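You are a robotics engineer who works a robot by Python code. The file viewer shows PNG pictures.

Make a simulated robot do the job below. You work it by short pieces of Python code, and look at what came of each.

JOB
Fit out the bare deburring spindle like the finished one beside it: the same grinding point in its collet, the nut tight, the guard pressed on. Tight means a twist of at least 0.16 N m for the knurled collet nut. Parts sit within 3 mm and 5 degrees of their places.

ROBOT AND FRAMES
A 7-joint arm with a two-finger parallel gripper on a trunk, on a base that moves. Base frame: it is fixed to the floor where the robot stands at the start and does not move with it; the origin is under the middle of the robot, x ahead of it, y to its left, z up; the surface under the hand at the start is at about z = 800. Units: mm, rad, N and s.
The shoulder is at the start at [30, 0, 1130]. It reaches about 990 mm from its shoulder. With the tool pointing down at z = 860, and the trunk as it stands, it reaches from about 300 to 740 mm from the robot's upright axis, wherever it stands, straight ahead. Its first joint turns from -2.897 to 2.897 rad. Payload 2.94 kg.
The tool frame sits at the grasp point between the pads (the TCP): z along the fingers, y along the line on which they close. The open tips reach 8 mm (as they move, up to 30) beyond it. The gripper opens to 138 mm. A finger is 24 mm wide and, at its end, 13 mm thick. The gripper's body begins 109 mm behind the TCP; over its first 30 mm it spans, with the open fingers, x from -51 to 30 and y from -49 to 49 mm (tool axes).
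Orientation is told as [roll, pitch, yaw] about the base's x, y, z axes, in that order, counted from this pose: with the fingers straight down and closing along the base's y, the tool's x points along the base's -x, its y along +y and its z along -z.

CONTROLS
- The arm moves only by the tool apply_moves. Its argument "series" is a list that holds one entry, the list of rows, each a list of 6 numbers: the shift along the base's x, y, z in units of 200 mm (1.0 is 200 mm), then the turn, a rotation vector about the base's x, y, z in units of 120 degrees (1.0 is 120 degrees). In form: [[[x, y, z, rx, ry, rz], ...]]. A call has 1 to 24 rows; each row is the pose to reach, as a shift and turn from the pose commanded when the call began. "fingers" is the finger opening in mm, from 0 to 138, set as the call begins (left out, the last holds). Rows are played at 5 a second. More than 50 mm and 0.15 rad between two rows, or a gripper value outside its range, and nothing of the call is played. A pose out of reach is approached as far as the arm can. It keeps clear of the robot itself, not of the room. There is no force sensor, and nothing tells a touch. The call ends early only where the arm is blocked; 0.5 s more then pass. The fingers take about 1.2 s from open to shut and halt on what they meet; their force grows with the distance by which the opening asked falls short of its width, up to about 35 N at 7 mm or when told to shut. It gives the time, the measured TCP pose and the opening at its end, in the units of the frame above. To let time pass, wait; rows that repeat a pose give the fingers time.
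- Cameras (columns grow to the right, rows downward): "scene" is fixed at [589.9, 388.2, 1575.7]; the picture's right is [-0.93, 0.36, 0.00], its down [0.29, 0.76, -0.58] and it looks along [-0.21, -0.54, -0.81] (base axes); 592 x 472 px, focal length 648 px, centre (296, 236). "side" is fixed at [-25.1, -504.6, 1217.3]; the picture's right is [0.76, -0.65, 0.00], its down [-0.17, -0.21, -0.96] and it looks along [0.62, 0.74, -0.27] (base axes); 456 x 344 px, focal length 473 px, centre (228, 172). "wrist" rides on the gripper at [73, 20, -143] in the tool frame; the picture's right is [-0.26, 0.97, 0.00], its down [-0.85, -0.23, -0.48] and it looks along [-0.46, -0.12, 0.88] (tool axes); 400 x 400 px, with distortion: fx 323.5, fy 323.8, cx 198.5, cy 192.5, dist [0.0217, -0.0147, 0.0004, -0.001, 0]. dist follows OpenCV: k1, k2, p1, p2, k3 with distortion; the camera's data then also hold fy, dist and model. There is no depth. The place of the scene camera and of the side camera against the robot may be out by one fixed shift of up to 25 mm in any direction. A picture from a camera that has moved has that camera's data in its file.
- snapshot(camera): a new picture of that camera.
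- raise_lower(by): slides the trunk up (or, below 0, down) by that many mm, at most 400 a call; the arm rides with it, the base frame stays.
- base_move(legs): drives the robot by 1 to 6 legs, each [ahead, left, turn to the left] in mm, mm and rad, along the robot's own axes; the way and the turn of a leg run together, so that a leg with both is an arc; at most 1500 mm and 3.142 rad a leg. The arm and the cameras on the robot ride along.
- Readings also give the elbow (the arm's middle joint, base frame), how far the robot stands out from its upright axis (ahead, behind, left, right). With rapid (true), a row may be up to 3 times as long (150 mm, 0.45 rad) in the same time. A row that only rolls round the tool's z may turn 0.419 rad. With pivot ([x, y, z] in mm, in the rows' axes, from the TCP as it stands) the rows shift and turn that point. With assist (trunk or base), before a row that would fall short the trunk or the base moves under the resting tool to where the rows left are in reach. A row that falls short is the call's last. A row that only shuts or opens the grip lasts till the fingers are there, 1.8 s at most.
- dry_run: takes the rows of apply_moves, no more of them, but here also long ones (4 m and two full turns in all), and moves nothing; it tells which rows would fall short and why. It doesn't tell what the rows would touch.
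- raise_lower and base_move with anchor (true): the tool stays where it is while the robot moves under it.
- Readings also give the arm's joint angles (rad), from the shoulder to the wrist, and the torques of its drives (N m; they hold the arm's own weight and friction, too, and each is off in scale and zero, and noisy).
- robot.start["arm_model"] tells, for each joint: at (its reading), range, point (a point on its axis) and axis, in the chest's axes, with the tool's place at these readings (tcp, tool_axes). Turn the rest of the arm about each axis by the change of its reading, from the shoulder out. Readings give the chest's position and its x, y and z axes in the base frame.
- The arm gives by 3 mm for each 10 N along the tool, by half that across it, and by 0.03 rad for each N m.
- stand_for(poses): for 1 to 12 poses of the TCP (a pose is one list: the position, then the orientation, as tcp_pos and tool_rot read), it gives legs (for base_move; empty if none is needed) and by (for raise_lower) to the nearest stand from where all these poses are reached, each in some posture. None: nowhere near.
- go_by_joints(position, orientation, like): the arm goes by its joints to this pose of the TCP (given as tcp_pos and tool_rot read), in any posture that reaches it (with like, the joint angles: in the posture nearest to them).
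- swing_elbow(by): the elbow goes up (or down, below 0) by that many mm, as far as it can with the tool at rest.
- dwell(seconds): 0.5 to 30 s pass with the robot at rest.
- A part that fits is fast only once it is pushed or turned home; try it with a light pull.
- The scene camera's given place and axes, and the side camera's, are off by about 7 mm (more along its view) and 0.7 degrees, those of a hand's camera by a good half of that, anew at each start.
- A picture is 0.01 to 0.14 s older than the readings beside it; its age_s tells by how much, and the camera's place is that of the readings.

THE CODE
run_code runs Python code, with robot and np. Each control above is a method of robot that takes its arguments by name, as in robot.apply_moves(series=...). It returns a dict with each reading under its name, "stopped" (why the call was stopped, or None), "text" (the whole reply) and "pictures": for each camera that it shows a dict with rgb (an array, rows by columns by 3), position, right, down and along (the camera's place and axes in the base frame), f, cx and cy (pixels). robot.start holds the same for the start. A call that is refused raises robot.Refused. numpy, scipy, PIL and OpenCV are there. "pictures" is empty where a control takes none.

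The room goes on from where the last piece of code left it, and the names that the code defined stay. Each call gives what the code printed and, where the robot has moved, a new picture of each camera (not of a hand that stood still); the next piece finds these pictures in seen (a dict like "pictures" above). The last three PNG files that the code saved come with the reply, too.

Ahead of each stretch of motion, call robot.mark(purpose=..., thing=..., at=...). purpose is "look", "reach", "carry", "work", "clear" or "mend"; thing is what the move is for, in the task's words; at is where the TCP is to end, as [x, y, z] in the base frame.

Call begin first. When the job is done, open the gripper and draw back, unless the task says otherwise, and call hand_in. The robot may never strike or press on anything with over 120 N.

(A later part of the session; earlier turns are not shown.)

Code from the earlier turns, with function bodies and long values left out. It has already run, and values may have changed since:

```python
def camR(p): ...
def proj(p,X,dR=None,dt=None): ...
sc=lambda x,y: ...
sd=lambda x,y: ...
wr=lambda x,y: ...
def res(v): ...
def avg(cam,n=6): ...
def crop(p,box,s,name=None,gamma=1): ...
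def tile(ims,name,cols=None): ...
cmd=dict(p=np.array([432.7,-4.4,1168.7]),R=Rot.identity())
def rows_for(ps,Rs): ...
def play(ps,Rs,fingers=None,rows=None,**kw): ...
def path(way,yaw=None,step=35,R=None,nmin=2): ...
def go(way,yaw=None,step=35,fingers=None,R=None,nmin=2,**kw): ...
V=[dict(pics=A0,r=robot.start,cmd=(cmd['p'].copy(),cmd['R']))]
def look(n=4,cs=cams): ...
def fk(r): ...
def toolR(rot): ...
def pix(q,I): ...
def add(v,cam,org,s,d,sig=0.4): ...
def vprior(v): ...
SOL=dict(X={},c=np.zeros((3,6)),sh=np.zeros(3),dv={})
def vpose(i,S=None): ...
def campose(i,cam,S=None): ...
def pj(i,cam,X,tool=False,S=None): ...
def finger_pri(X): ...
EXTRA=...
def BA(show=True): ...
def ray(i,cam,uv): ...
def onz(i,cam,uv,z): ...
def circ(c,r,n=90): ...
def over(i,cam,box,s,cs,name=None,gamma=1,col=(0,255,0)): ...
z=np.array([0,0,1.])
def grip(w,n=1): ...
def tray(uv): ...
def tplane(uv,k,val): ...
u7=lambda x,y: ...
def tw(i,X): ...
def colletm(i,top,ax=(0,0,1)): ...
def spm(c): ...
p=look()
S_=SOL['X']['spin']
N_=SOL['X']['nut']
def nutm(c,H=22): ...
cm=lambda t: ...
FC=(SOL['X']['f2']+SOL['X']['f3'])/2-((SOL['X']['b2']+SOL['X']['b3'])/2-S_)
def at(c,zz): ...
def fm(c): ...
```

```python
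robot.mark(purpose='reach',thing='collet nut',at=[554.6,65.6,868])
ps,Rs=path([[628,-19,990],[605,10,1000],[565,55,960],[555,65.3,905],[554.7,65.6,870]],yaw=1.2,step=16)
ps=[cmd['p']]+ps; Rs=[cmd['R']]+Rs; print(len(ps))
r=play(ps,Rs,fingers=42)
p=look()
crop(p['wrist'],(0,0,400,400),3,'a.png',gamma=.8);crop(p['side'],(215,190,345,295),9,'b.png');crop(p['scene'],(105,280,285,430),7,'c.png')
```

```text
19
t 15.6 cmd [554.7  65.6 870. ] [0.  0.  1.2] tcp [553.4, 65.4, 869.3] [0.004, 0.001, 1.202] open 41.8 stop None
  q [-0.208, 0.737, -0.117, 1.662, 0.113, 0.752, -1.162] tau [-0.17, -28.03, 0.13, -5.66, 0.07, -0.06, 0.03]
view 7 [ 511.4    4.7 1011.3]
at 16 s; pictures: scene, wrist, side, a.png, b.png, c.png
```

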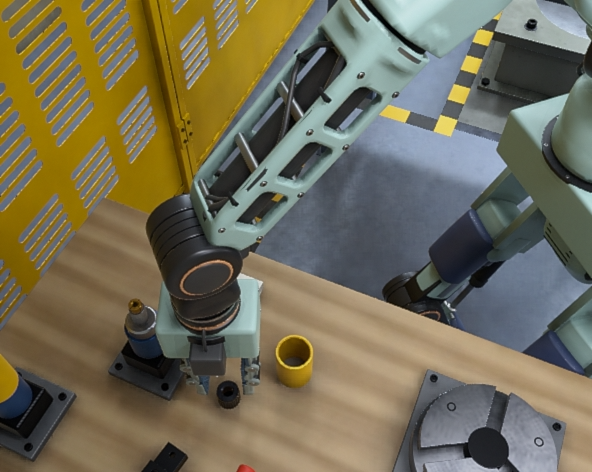

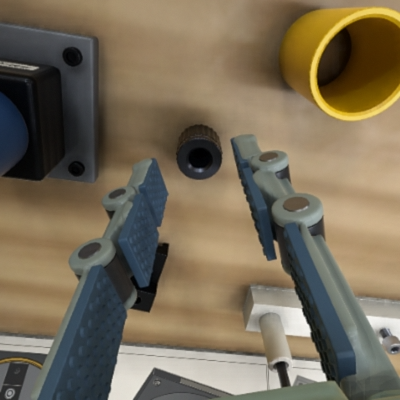

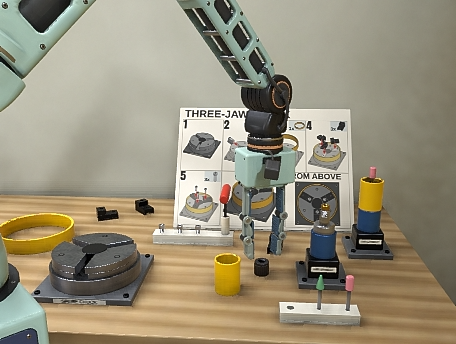

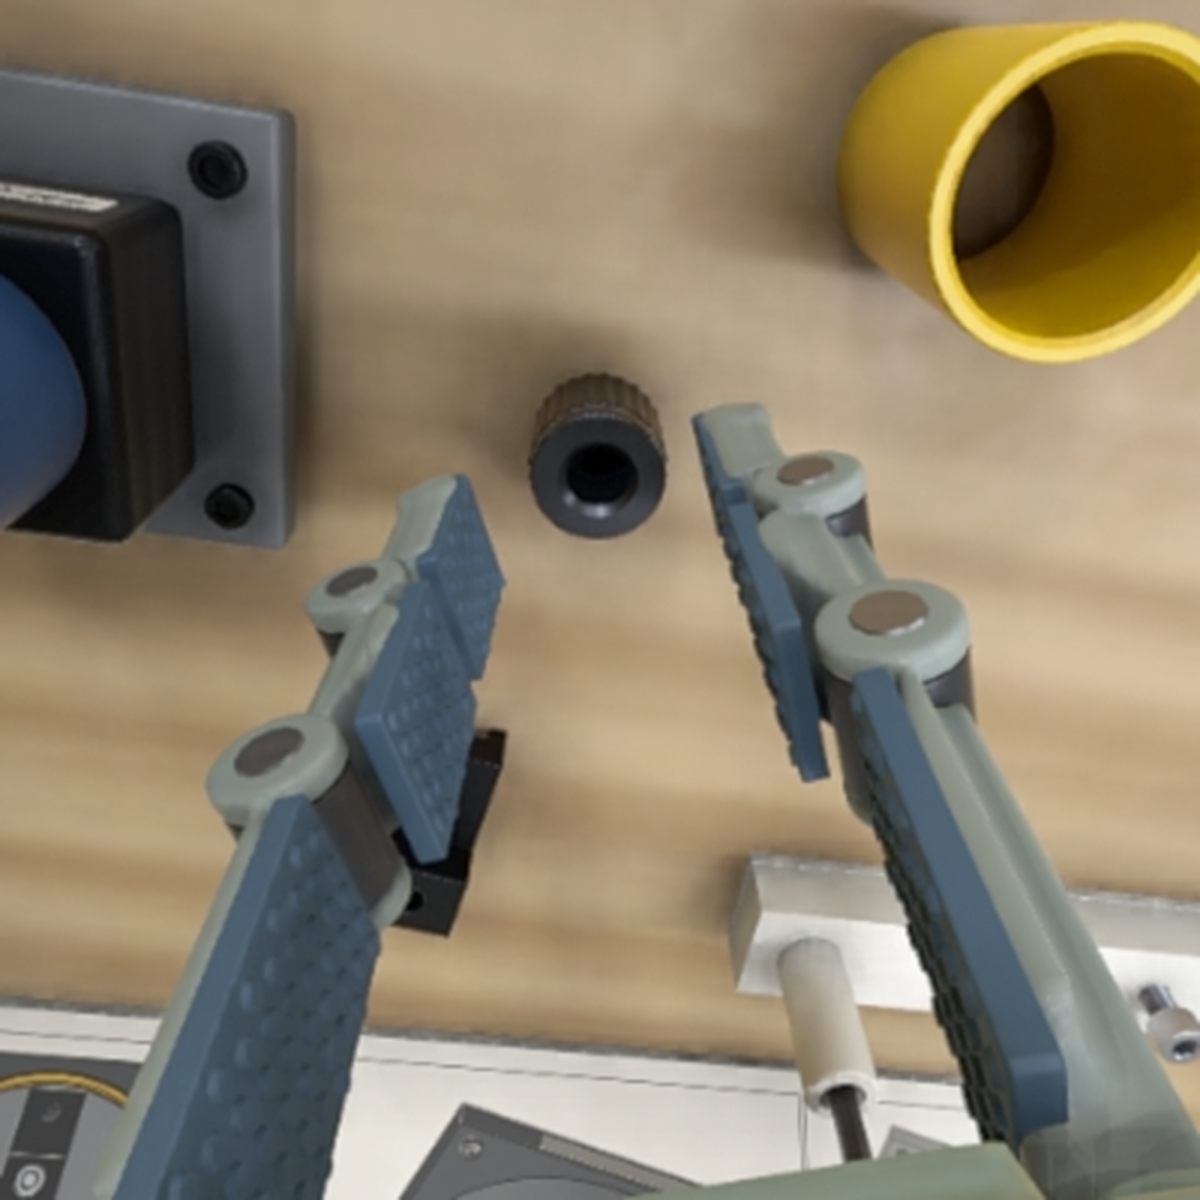

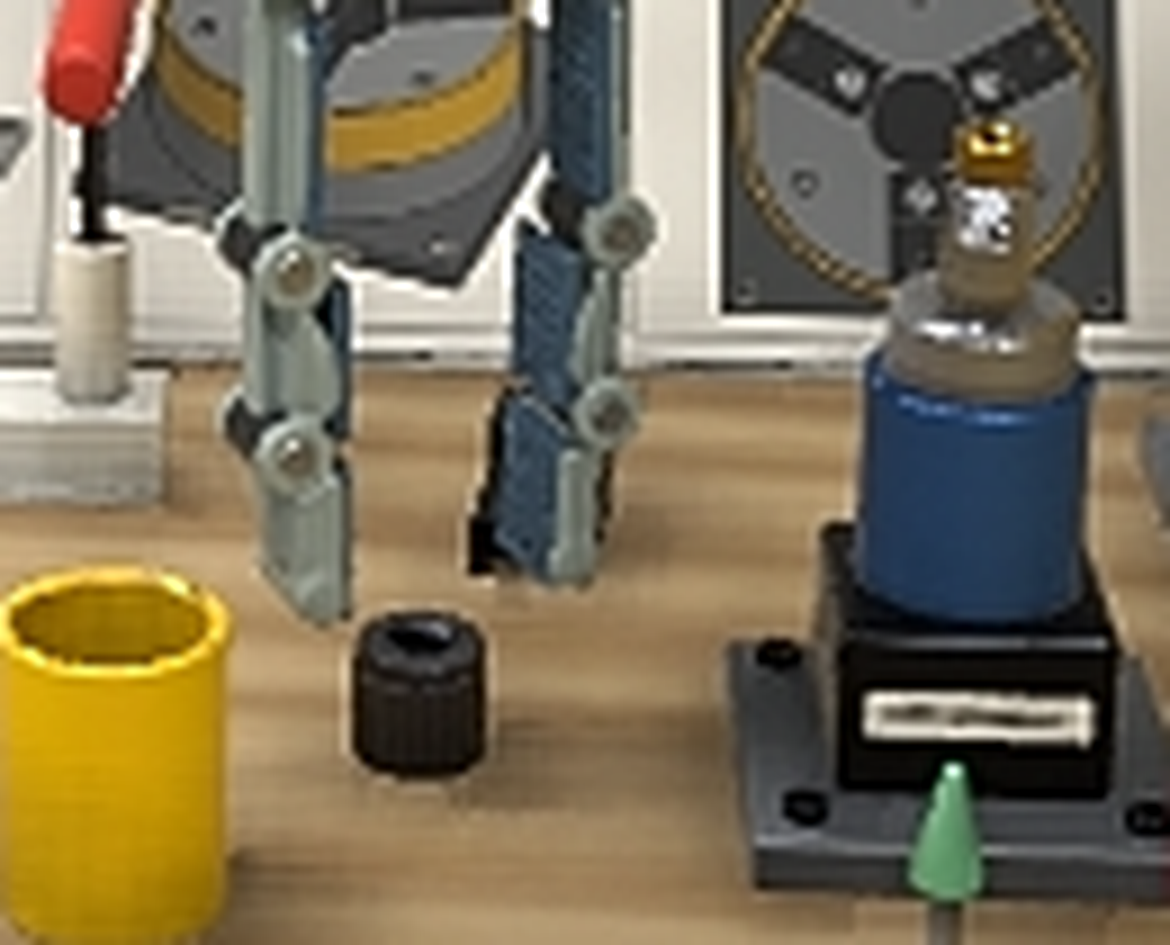

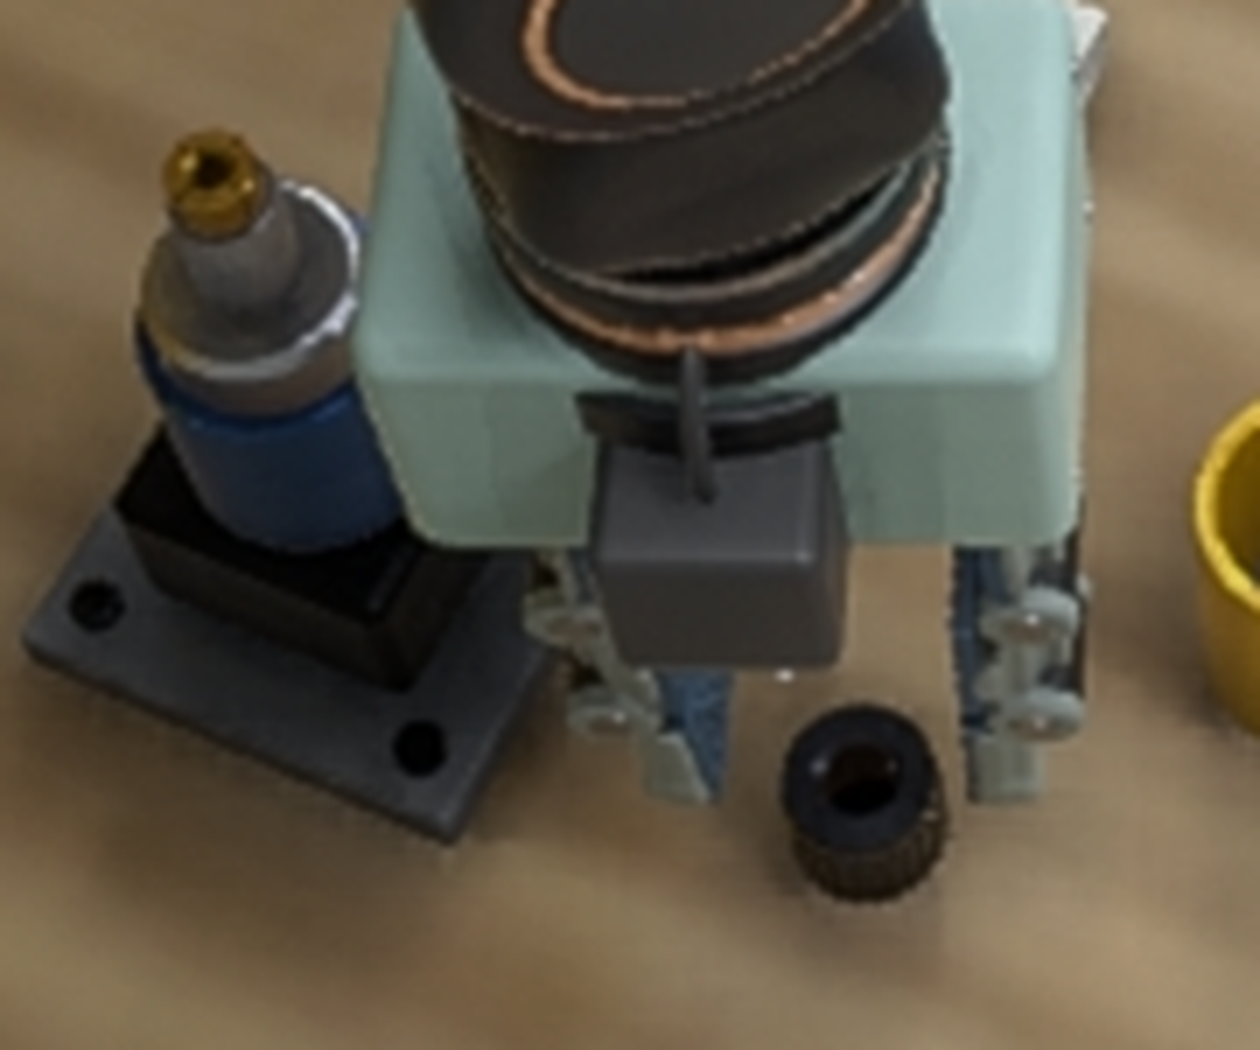

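```python
add(7,'wrist',(0,0),3,dict(b1=(217,170),b2=(228,506),nut=(599,479),T42_m1=(351,582),T42_m2=(268,752),T42_p1=(805,470),T42_p2=(889,612)),.35)
add(7,'wrist',(0,0),3,dict(T42_mn=(466,475),T42_mf=(506,581),T42_pn=(693,419)),.6)
add(7,'side',(215,190),9,dict(T42_p2=(294,270),T42_p1=(294,455),T42_m2=(619,233),T42_m1=(607,411),ctop=(994,137)),.4)
add(7,'scene',(105,280),7,dict(ctop=(211,168)),.4)
add(6,'wrist',(110,80),6,dict(ctop=(523,503)),.3)
add(7,'scene',(105,280),7,dict(T42_mf=(722,802),T42_pf=(968,801)),.6)
EXTRA.append(lambda X:[(X['T42_'+s][0]-X['T34_'+s][0])/.1 for s in('m1','m2')]+list((X['ctop'][:2]-X['spin'][:2])/.2))
BA(['spin','ctop','nut','guard','T42_mn','T42_m1'])
N_=SOL['X']['nut']
def nutm(c,H=24.3): c=np.array(c); return [circ(c,7.5,30),circ(c,12.8,40),circ(c-4*z,14,40),circ(c-H*z,14,40)]
tile([over(7,'wrist',(168,118,232,188),10,nutm(N_),gamma=.6),over(7,'side',(247,252,275,282),20,nutm(N_),gamma=.6),over(7,'scene',(212,378,244,412),18,nutm(N_),gamma=.6)],'a.png',3)
```

```text
spin [625.92 -20.22 935.29] [0.4  0.29 1.16]
nut [554.24  65.98 826.08] [0.42 0.41 1.12]
guard [464.77  62.06 859.52] [0.45 0.43 1.07]
T42_m1 [ 13.33 -34.86  -8.24] [0.25 0.2  0.87]
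T42_mn [ 11.62 -21.33  29.07] [0.24 0.22 0.97]
ctop [626.01 -20.26 944.53] [0.39 0.28 0.98]
[[-0.0078  0.0005 -0.0012 -0.9871 -3.3054  0.5645]
 [ 0.0019  0.0114  0.0011  0.3172  1.9327  0.9836]
 [-0.0066  0.0047 -0.0005  0.5899 -0.7831  5.0665]] [-3.9 -7.5  9.6] rms 0.47155733320818205
4 [ 626.43  -20.89 1027.45] cmd [ 626.3  -20.  1028. ] [ 0.0001  0.0003  0.      0.1754 -0.1007 -0.0538]
5 [628.54 -20.35 973.91] cmd [628.7 -19.5 974.5] [-0.0001 -0.0006  0.0002  0.1031  0.134   0.0227]
6 [628.47 -20.31 973.8 ] cmd [628.7 -19.5 974.5] [ 0.     -0.0003 -0.0001 -0.1272  0.2107 -0.1725]
7 [554.53  64.75 869.3 ] cmd [554.7  65.6 870. ] [-0.0002  0.0001  0.0001 -0.0714 -0.311   0.0514]
at 16 s; pictures: a.png
```

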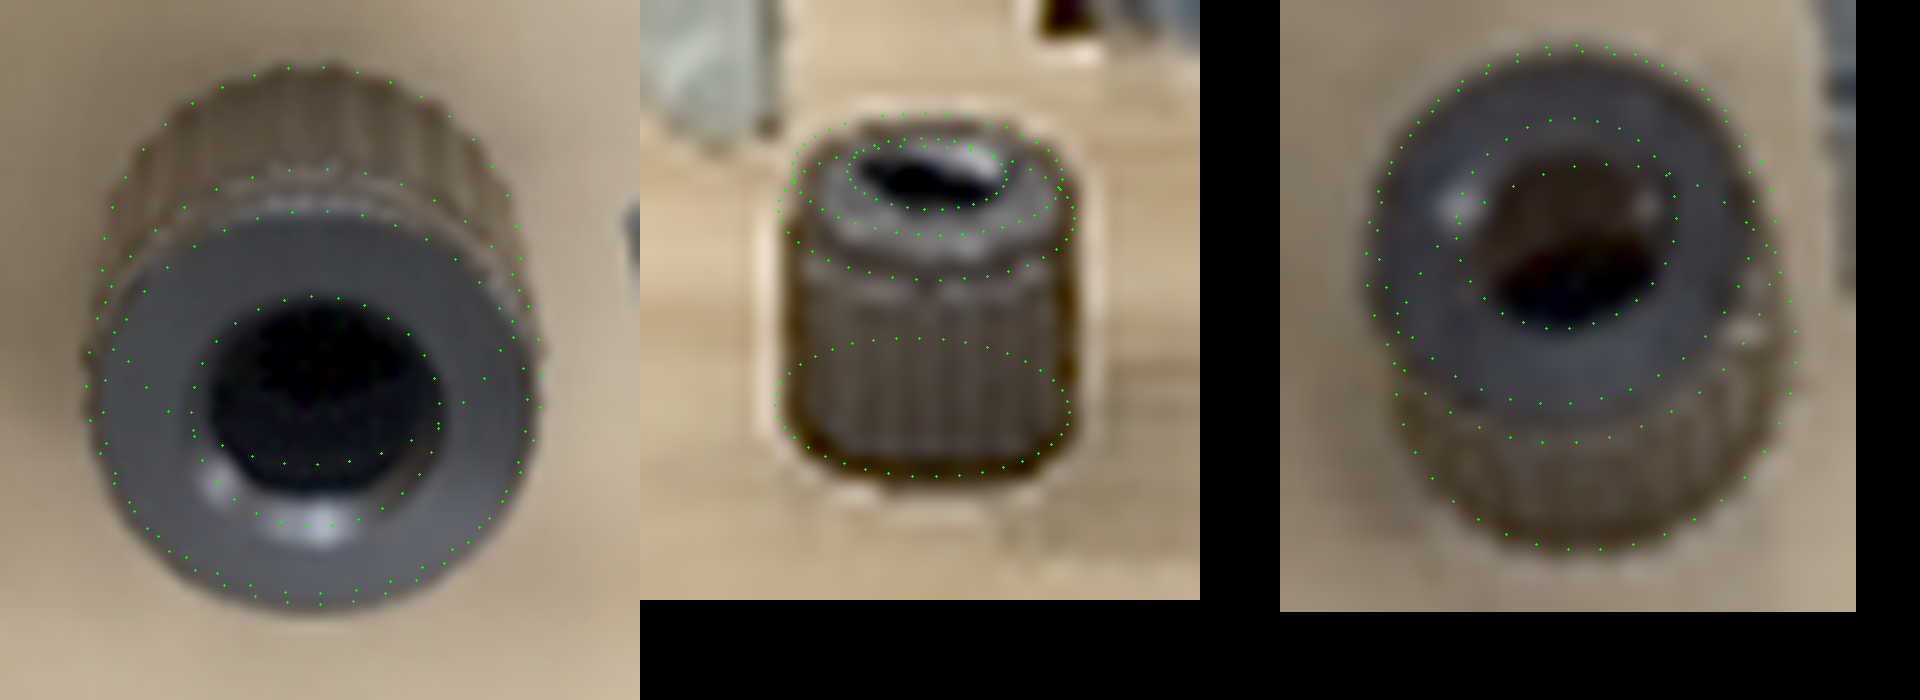

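```python
robot.mark(purpose='reach',thing='collet nut',at=[554.5,66.9,834.6])
r=go([[554.5,66.8,852],[554.5,66.9,834.6]],step=12)
r=grip(24.8)
p=look()
crop(p['wrist'],(120,100,290,290),6,'a.png',gamma=.6);crop(p['side'],(225,215,305,295),12,'b.png')
```

```text
t 16.8 cmd [554.5  66.9 834.6] [0.  0.  1.2] tcp [553.2, 66.5, 833.2] [0.004, 0.001, 1.2] open 41.8 stop None
  q [-0.201, 0.805, -0.103, 1.662, 0.117, 0.686, -1.161] tau [-0.31, -28.26, -0.18, -5.3, 0.09, -0.11, 0.05]
t 17.6 cmd [554.5  66.9 834.6] [0.  0.  1.2] tcp [553.2, 66.5, 833.3] [0.004, -0.001, 1.2] open 28.6 stop None
  q [-0.201, 0.803, -0.103, 1.662, 0.117, 0.684, -1.161] tau [-0.51, -28.13, -0.11, -5.25, 0.04, -0.12, 0.07]
view 8 [509.5   5.5 976.7]
at 18 s; pictures: scene, wrist, side, a.png, b.png
```

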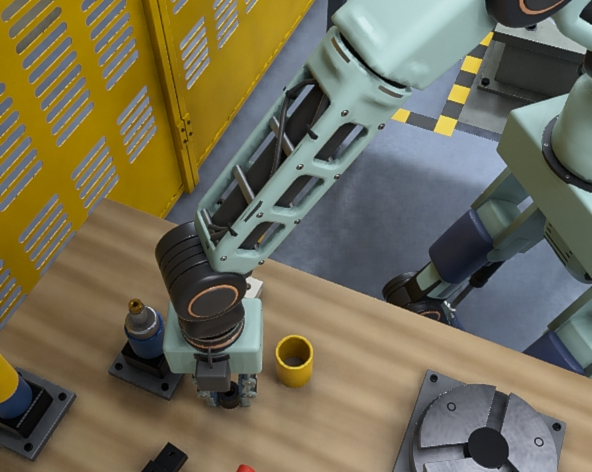

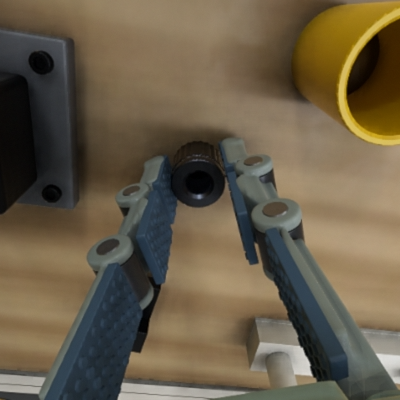

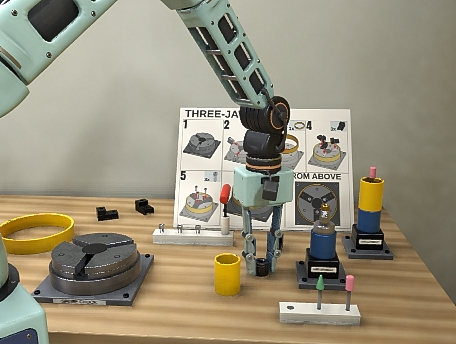

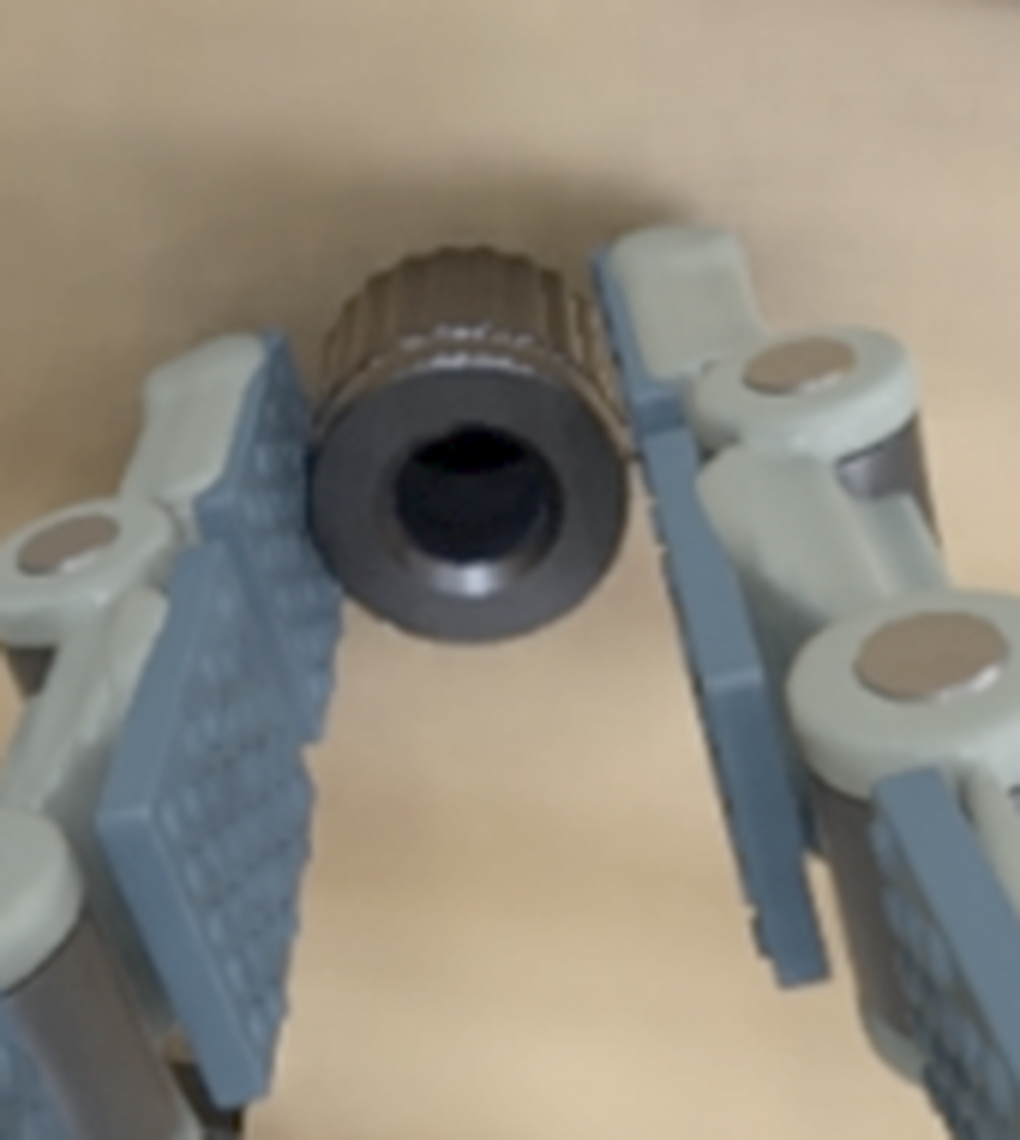

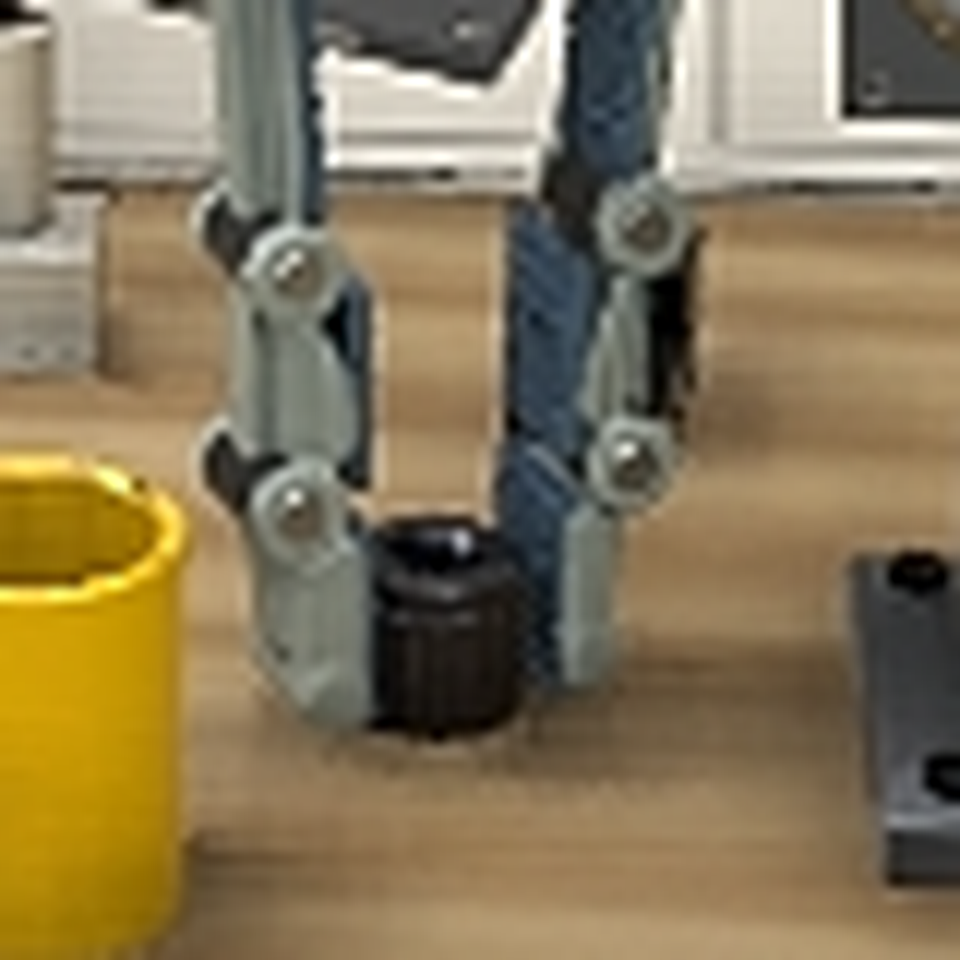

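```python
robot.mark(purpose='carry',thing='collet nut',at=[626,-19.5,990])
r=go([[554.5,66.9,850],[557,64,885]],step=14)
p=look()
tile([crop(V[-2]['pics']['wrist'],(150,120,250,230),7,gamma=.6),crop(p['wrist'],(150,120,250,230),7,gamma=.6)],'a.png');crop(p['side'],(225,195,305,275),12,'b.png')
```

```text
t 19.0 cmd [557.  64. 885.] [0.  0.  1.2] tcp [557.0, 64.1, 884.5] [0.004, 0.001, 1.2] open 28.6 stop None
  q [-0.197, 0.712, -0.108, 1.649, 0.099, 0.785, -1.154] tau [-0.11, -27.91, -0.28, -6.04, -0.01, 0.01, 0.01]
view 9 [ 513.3    1.6 1027.3]
at 19 s; pictures: scene, wrist, side, a.png, b.png
```

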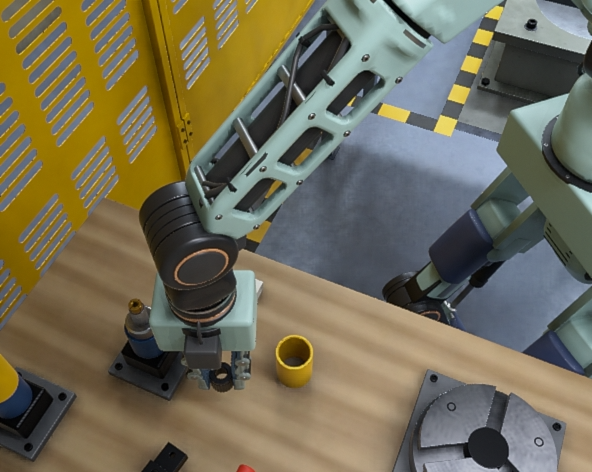

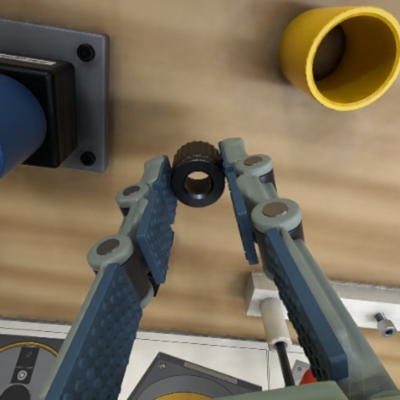

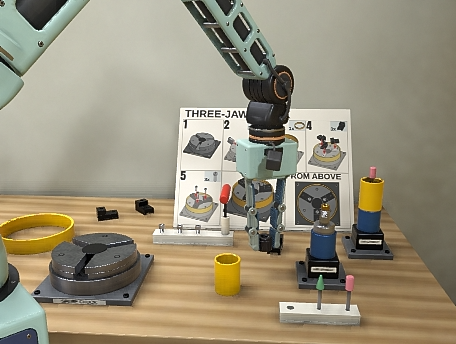

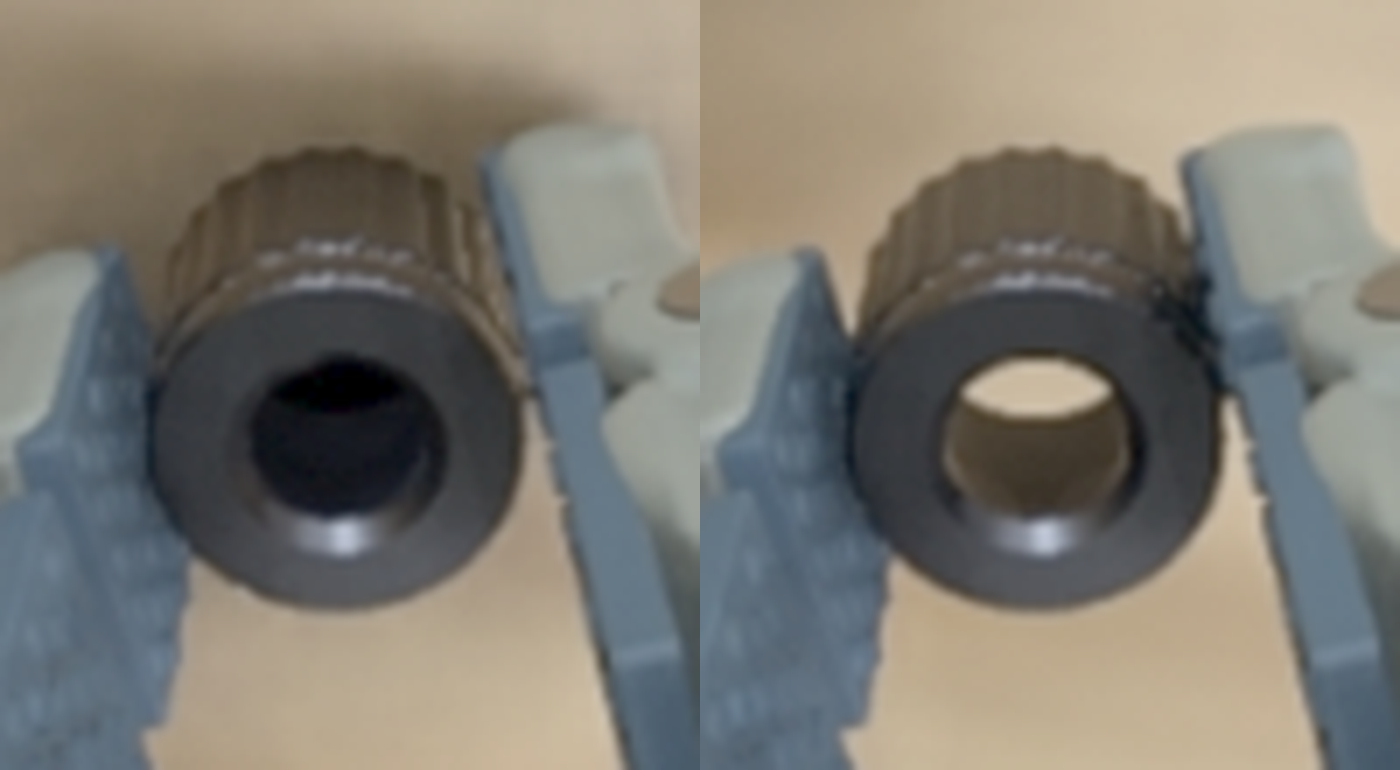

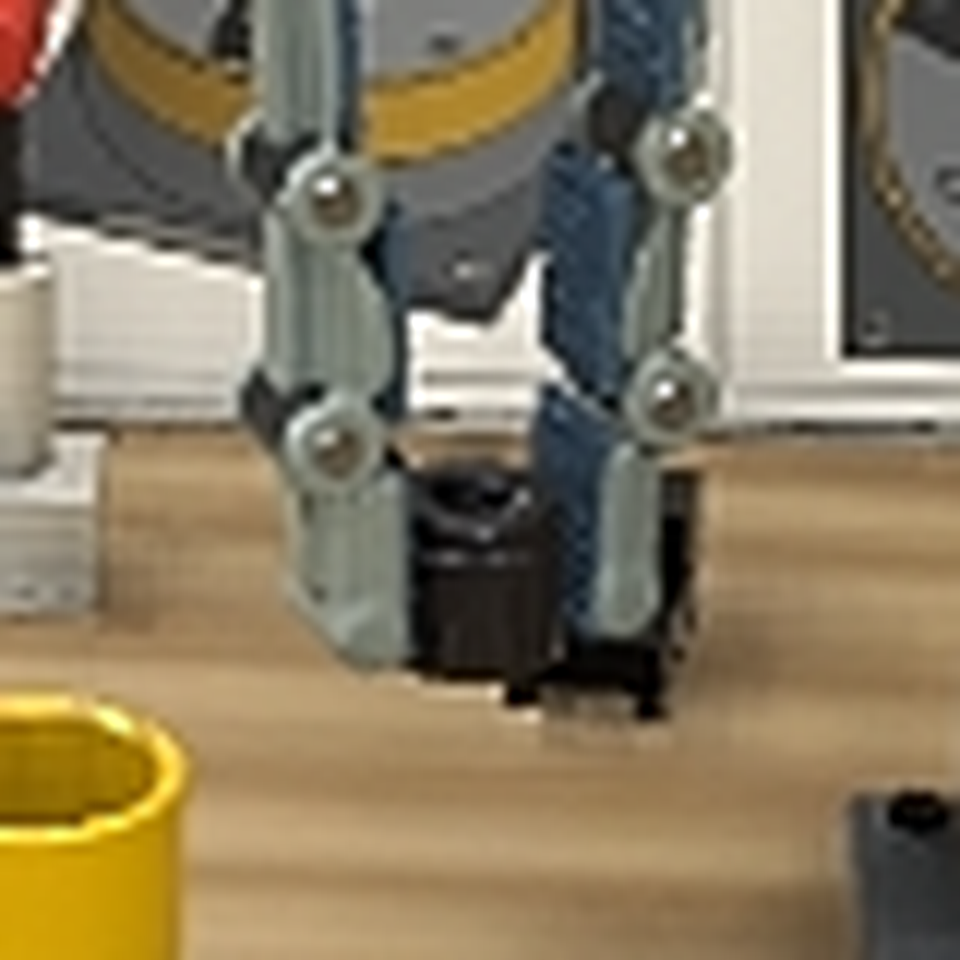

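```python
r=go([[567,52,950],[596,17,998],[620,-12,1002],[626.2,-19.4,986]],step=20)
p=look()
crop(p['wrist'],(110,40,300,230),6,'a.png',gamma=.6);crop(p['side'],(290,140,365,240),11,'b.png');crop(p['scene'],(85,250,195,400),8,'c.png')
```

```text
t 21.8 cmd [626.2 -19.4 986. ] [0.  0.  1.2] tcp [625.7, -19.3, 985.9] [0.004, -0.001, 1.2] open 28.6 stop None
  q [-0.035, 0.731, -0.113, 1.283, 0.084, 1.133, -1.285] tau [-0.71, -30.28, -0.47, -7.4, -0.09, -0.1, 0.11]
view 10 [ 581.3  -81.  1128.9]
at 22 s; pictures: scene, wrist, side, a.png, b.png, c.png
```

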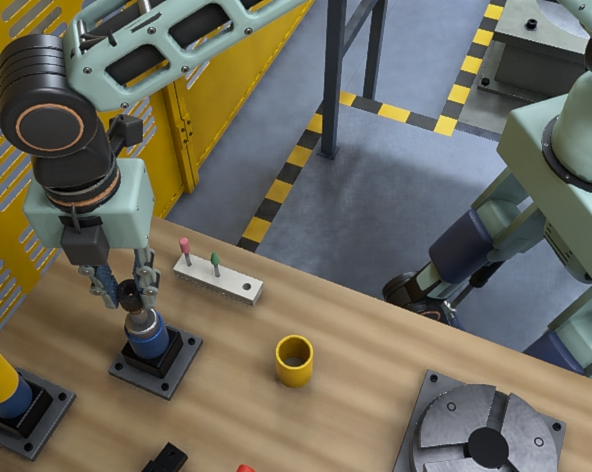

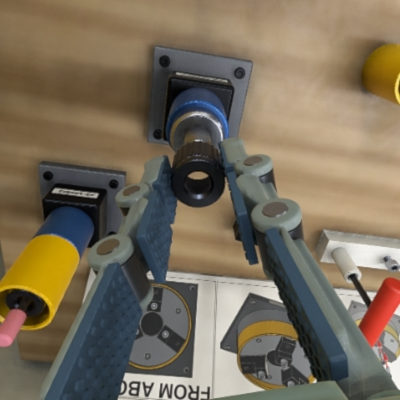

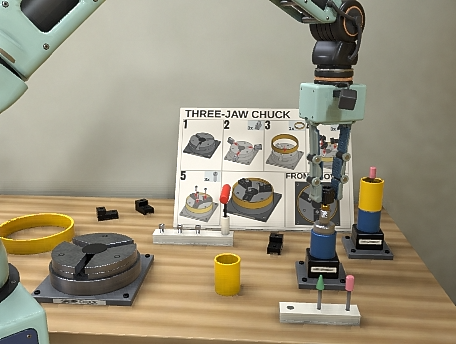

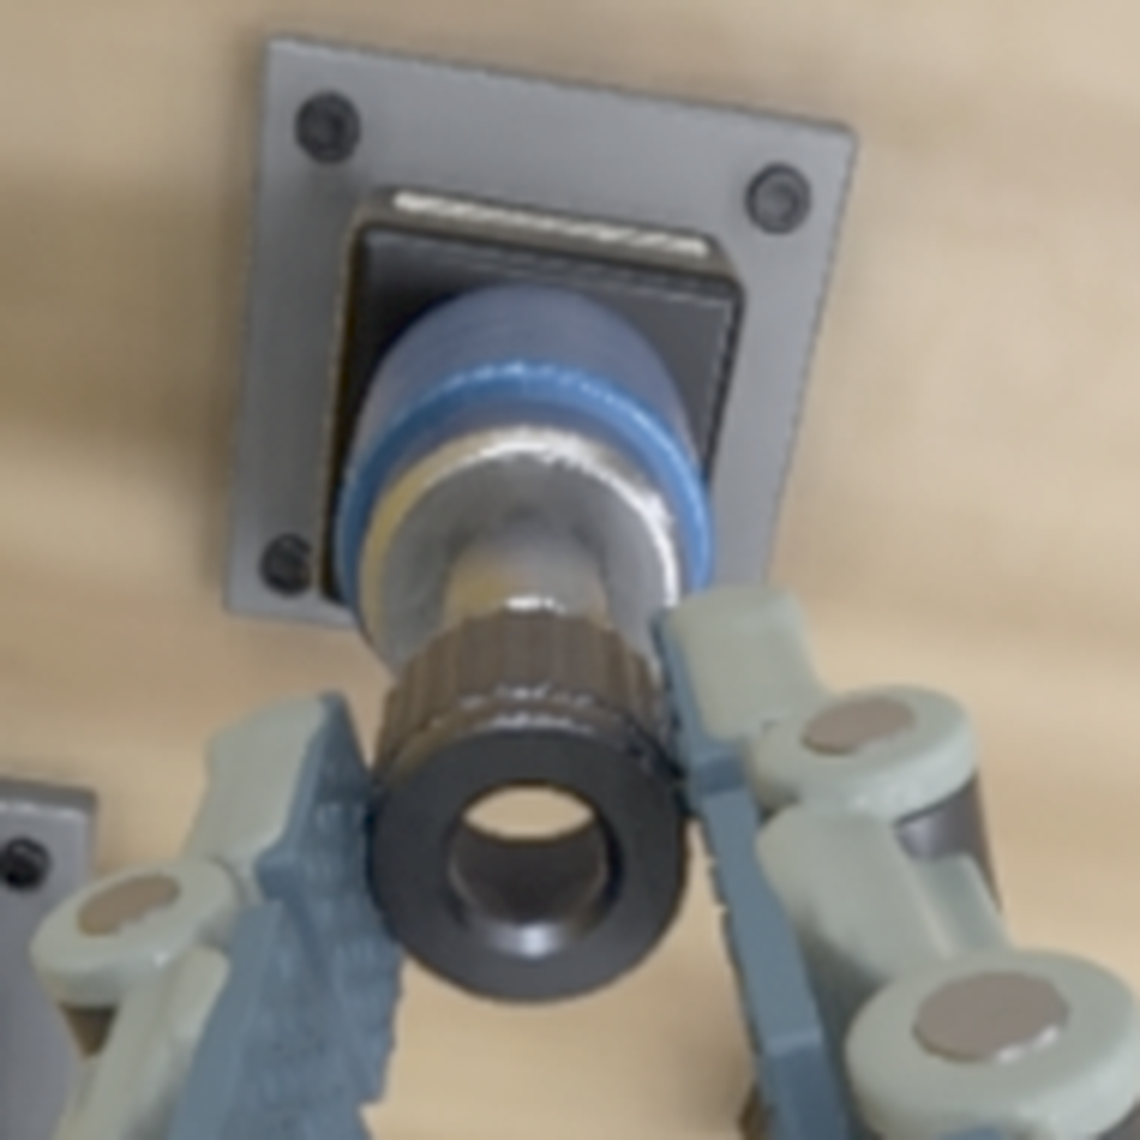

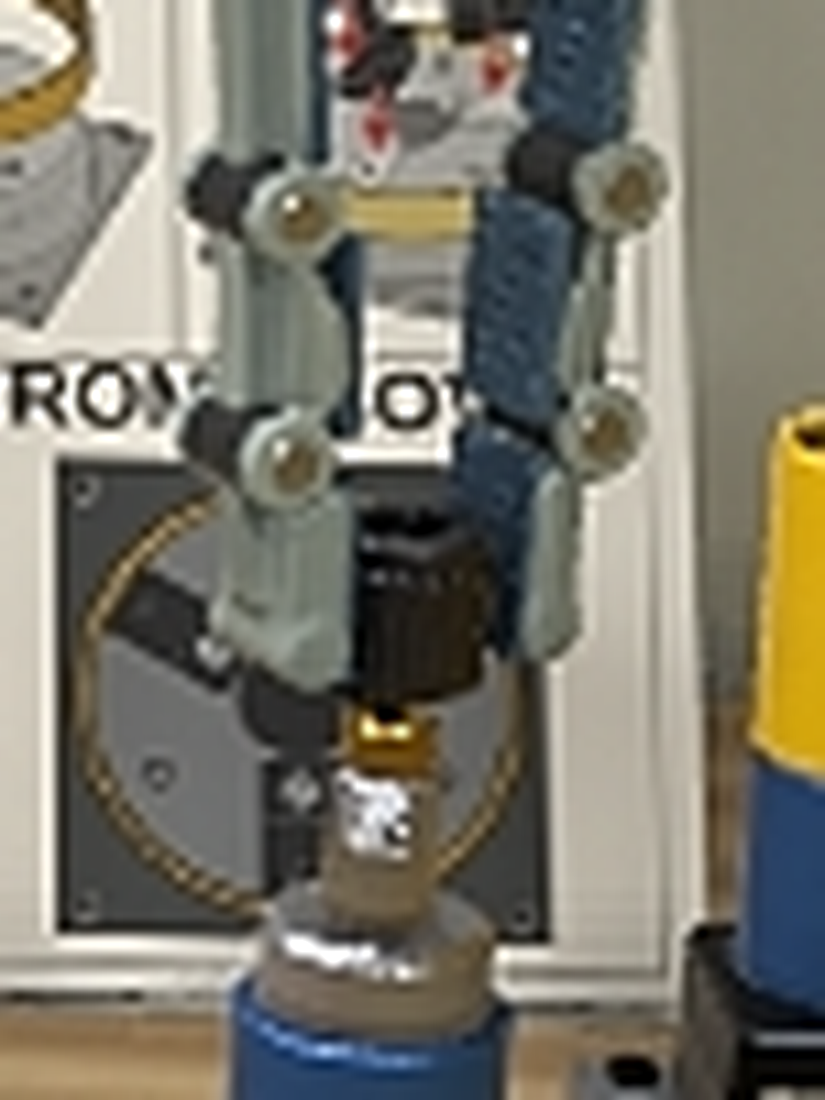

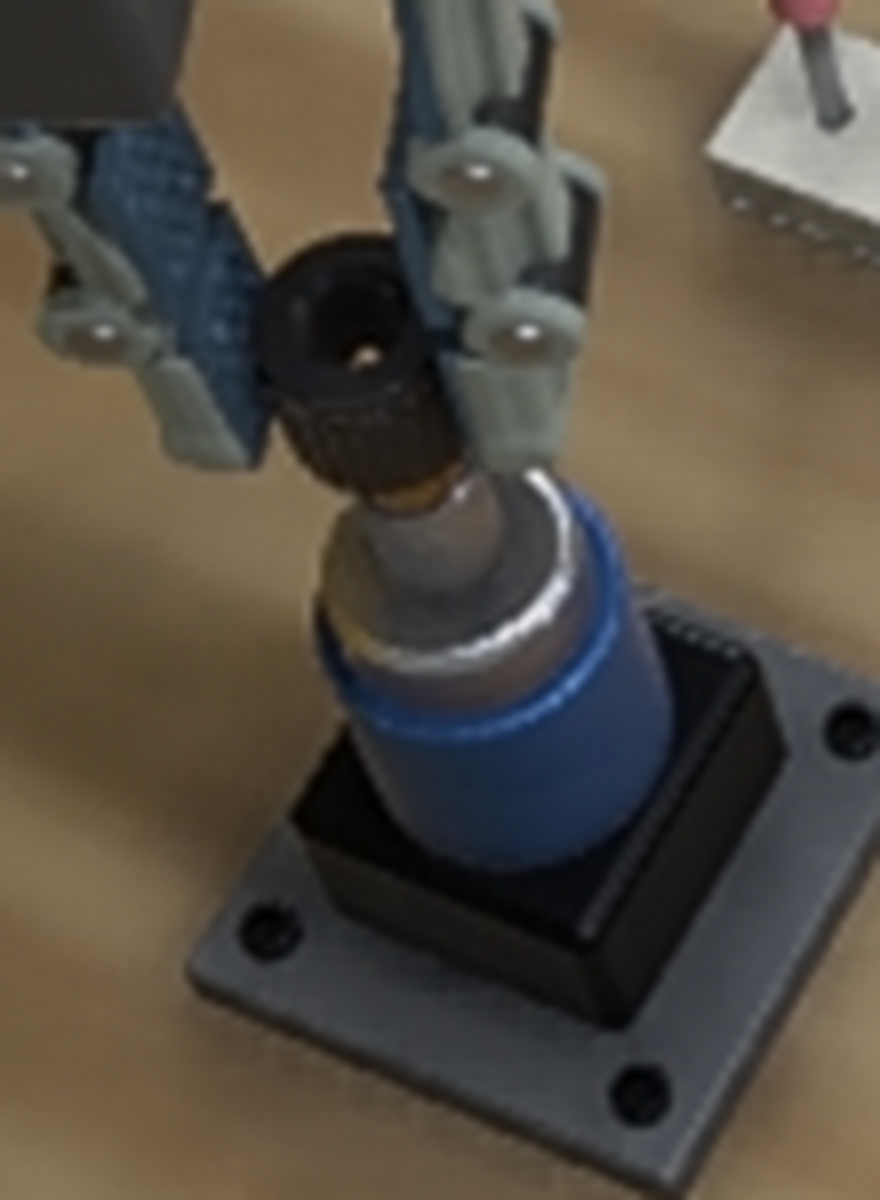

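```python
add(10,'wrist',(110,40),6,dict(b3=(327,126),b1=(778,199),b4=(290,565),f1=(22,864),T28_m1=(128,904),T28_p1=(860,725),T28_p2=(990,1015),Tnut=(529,868)),.35)
add(0,'scene',(0,210),4,dict(b4=(475,625)),.5)
add(10,'scene',(85,250),8,dict(b4=(270,931),b2=(640,1095),b1=(852,731),Tnut=(347,314)),.5)
add(10,'side',(290,140),11,dict(T28_p2=(295,215),T28_p1=(289,463),T28_m2=(626,187),T28_m1=(602,430)),.4)
add(8,'side',(225,215),12,dict(T28_p2=(293,275),T28_p1=(297,514),T28_m2=(643,226),T28_m1=(635,463),Tnut=(440,549)),.4)
add(9,'side',(225,195),12,dict(T28_p2=(335,200),T28_p1=(335,448),T28_m2=(685,155),T28_m1=(675,401)),.4)
add(8,'wrist',(120,100),6,dict(nut=(470,507)),.3)
crop(p['wrist'],(20,150,140,230),10,'b.png',gamma=.5)
add(8,'wrist',(0,0),1,dict(b1=(41,62.5),b2=(51.5,193)),.7)
add(9,'wrist',(0,0),1,dict(b1=(86,52.5),b2=(87.5,158.5)),.7)
EXTRA.append(lambda X:[(X['T28_'+s][0]-X['T34_'+s][0])/.1 for s in('m1','m2')]+[(X['b4'][2]-X['b1'][2])/.1]+list(((X['b1']+X['b2']+X['b3']+X['b4'])/4-X['spin'])[:2]/.2)+list((X['b1']+X['b4']-X['b2']-X['b3'])[:2]/.1))
BA(['spin','ctop','nut','Tnut','b1','b2','b3','b4','T28_m1'])
S_=SOL['X']['spin']; TN=SOL['X']['Tnut']
print('nut top',tw(10,TN),'bottom',tw(10,TN+[0,0,24.3]))
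def spm(c): 
    c=np.array(c); return [circ(at(c,934.5),9,40),circ(at(c,912),9,40),circ(at(c,910),19,60),circ(at(c,895),22.3,60)]
m=nutm(tw(10,TN))+spm(S_)
tile([over(10,'wrist',(160,85,240,215),7,m,gamma=.6),over(10,'side',(305,180,345,240),14,m,gamma=.6),over(10,'scene',(110,272,172,350),11,m,gamma=.6)],'a.png',3)
```

```text
spin [625.86 -20.27 935.45] [0.3  0.24 1.07]
nut [553.92  65.99 826.6 ] [0.33 0.35 1.06]
b1 [577.79 -20.52 813.7 ] [0.25 0.24 0.92]
b2 [625.75  27.87 813.71] [0.29 0.25 0.93]
b3 [625.99 -68.51 813.7 ] [0.31 0.28 0.93]
ctop [625.95 -20.3  944.68] [0.32 0.25 0.94]
b4 [673.94 -20.1  813.69] [0.37 0.31 0.93]
T28_m1 [ 13.2  -28.12  -8.12] [0.22 0.16 0.82]
Tnut [ 0.14 -0.14  7.99] [0.38 0.21 0.98]
[[-0.0079  0.0001 -0.0012 -1.4116 -3.5248  0.341 ]
 [ 0.002   0.0111  0.0011  0.7332  2.0916  1.1701]
 [-0.0063  0.0046 -0.0008  0.4724 -0.7858  5.1306]] [-3.9 -7.7  9.3] rms 0.46838758751775644
7 [554.42  64.68 869.51] cmd [554.7  65.6 870. ] [-0.0002  0.0001  0.0002 -0.1823 -0.3824  0.2667]
8 [554.16  66.61 833.81] cmd [554.5  66.9 834.6] [ 0.0001 -0.     -0.0001  0.1797  0.2319 -0.1589]
9 [557.39  63.36 884.88] cmd [557.  64. 885.] [ 0.      0.0001  0.     -0.1684  0.1678 -0.0447]
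10 [625.99 -19.92 985.71] cmd [626.2 -19.4 986. ] [-0.0002 -0.0001 -0.0001  0.0694 -0.2008 -0.3492]
nut top [626.05362998 -20.08939644 977.71674362] bottom [626.0160272  -20.07012724 953.41678035]
at 22 s; pictures: b.png
```

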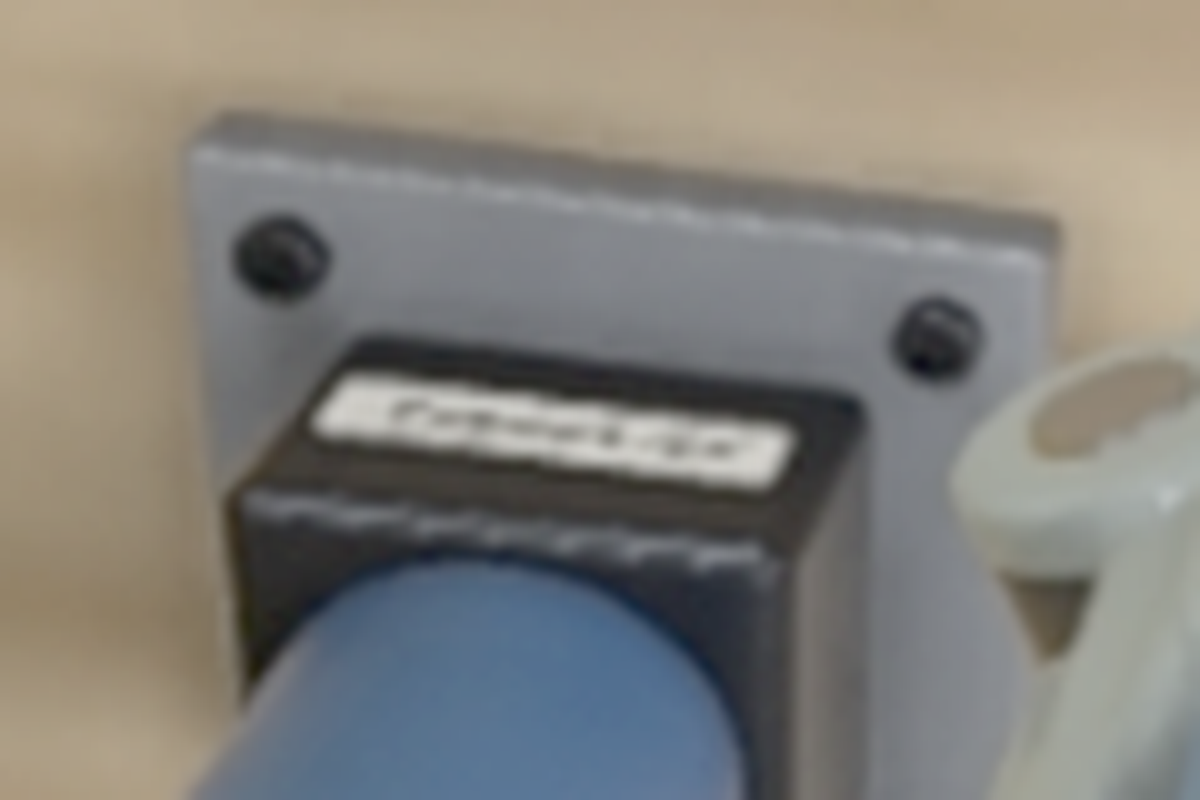

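```python
robot.mark(purpose='carry',thing='collet nut',at=[626.1,-19.6,963])
r=go([[626.1,-19.6,971]],step=7)
t0=r['joint torques'][1]
for zz in (966,963.5,961,959):
    r=go([[626.1,-19.6,zz]],step=7,nmin=1)
    if r['joint torques'][1]-t0>2.0: break
p=look()
crop(p['wrist'],(110,40,300,230),6,'a.png',gamma=.6);crop(p['side'],(290,140,365,240),11,'b.png');crop(p['scene'],(85,250,195,400),8,'c.png')
```

```text
t 22.7 cmd [626.1 -19.6 971. ] [0.  0.  1.2] tcp [625.5, -20.8, 969.0] [0.004, -0.001, 1.2] open 28.6 stop None
  q [-0.051, 0.75, -0.14, 1.297, 0.106, 1.103, -1.3] tau [-0.78, -29.86, -0.18, -7.33, 0.02, -0.09, 0.1]
t 23.1 cmd [626.1 -19.6 966. ] [0.  0.  1.2] tcp [625.3, -20.2, 965.5] [0.004, 0.001, 1.2] open 28.6 stop None
  q [-0.051, 0.756, -0.138, 1.302, 0.106, 1.093, -1.299] tau [-0.05, -30.8, -0.22, -7.48, 0.05, -0.02, 0.01]
t 23.6 cmd [626.1 -19.6 963.5] [0.  0.  1.2] tcp [626.7, -18.9, 962.5] [0.004, -0.001, 1.2] open 28.6 stop None
  q [-0.051, 0.757, -0.138, 1.306, 0.106, 1.087, -1.299] tau [-0.38, -29.84, -0.28, -7.57, 0.02, 0.04, 0.05]
t 24.0 cmd [626.1 -19.6 961. ] [0.  0.  1.2] tcp [624.4, -21.1, 961.3] [0.004, 0.001, 1.2] open 28.6 stop None
  q [-0.051, 0.759, -0.138, 1.306, 0.106, 1.086, -1.299] tau [0.11, -27.45, -0.39, -6.95, 0.03, -0.05, -0.02]
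view 11 [ 580.9  -81.1 1104.6]
at 24 s; pictures: scene, wrist, side, a.png, b.png, c.png
```

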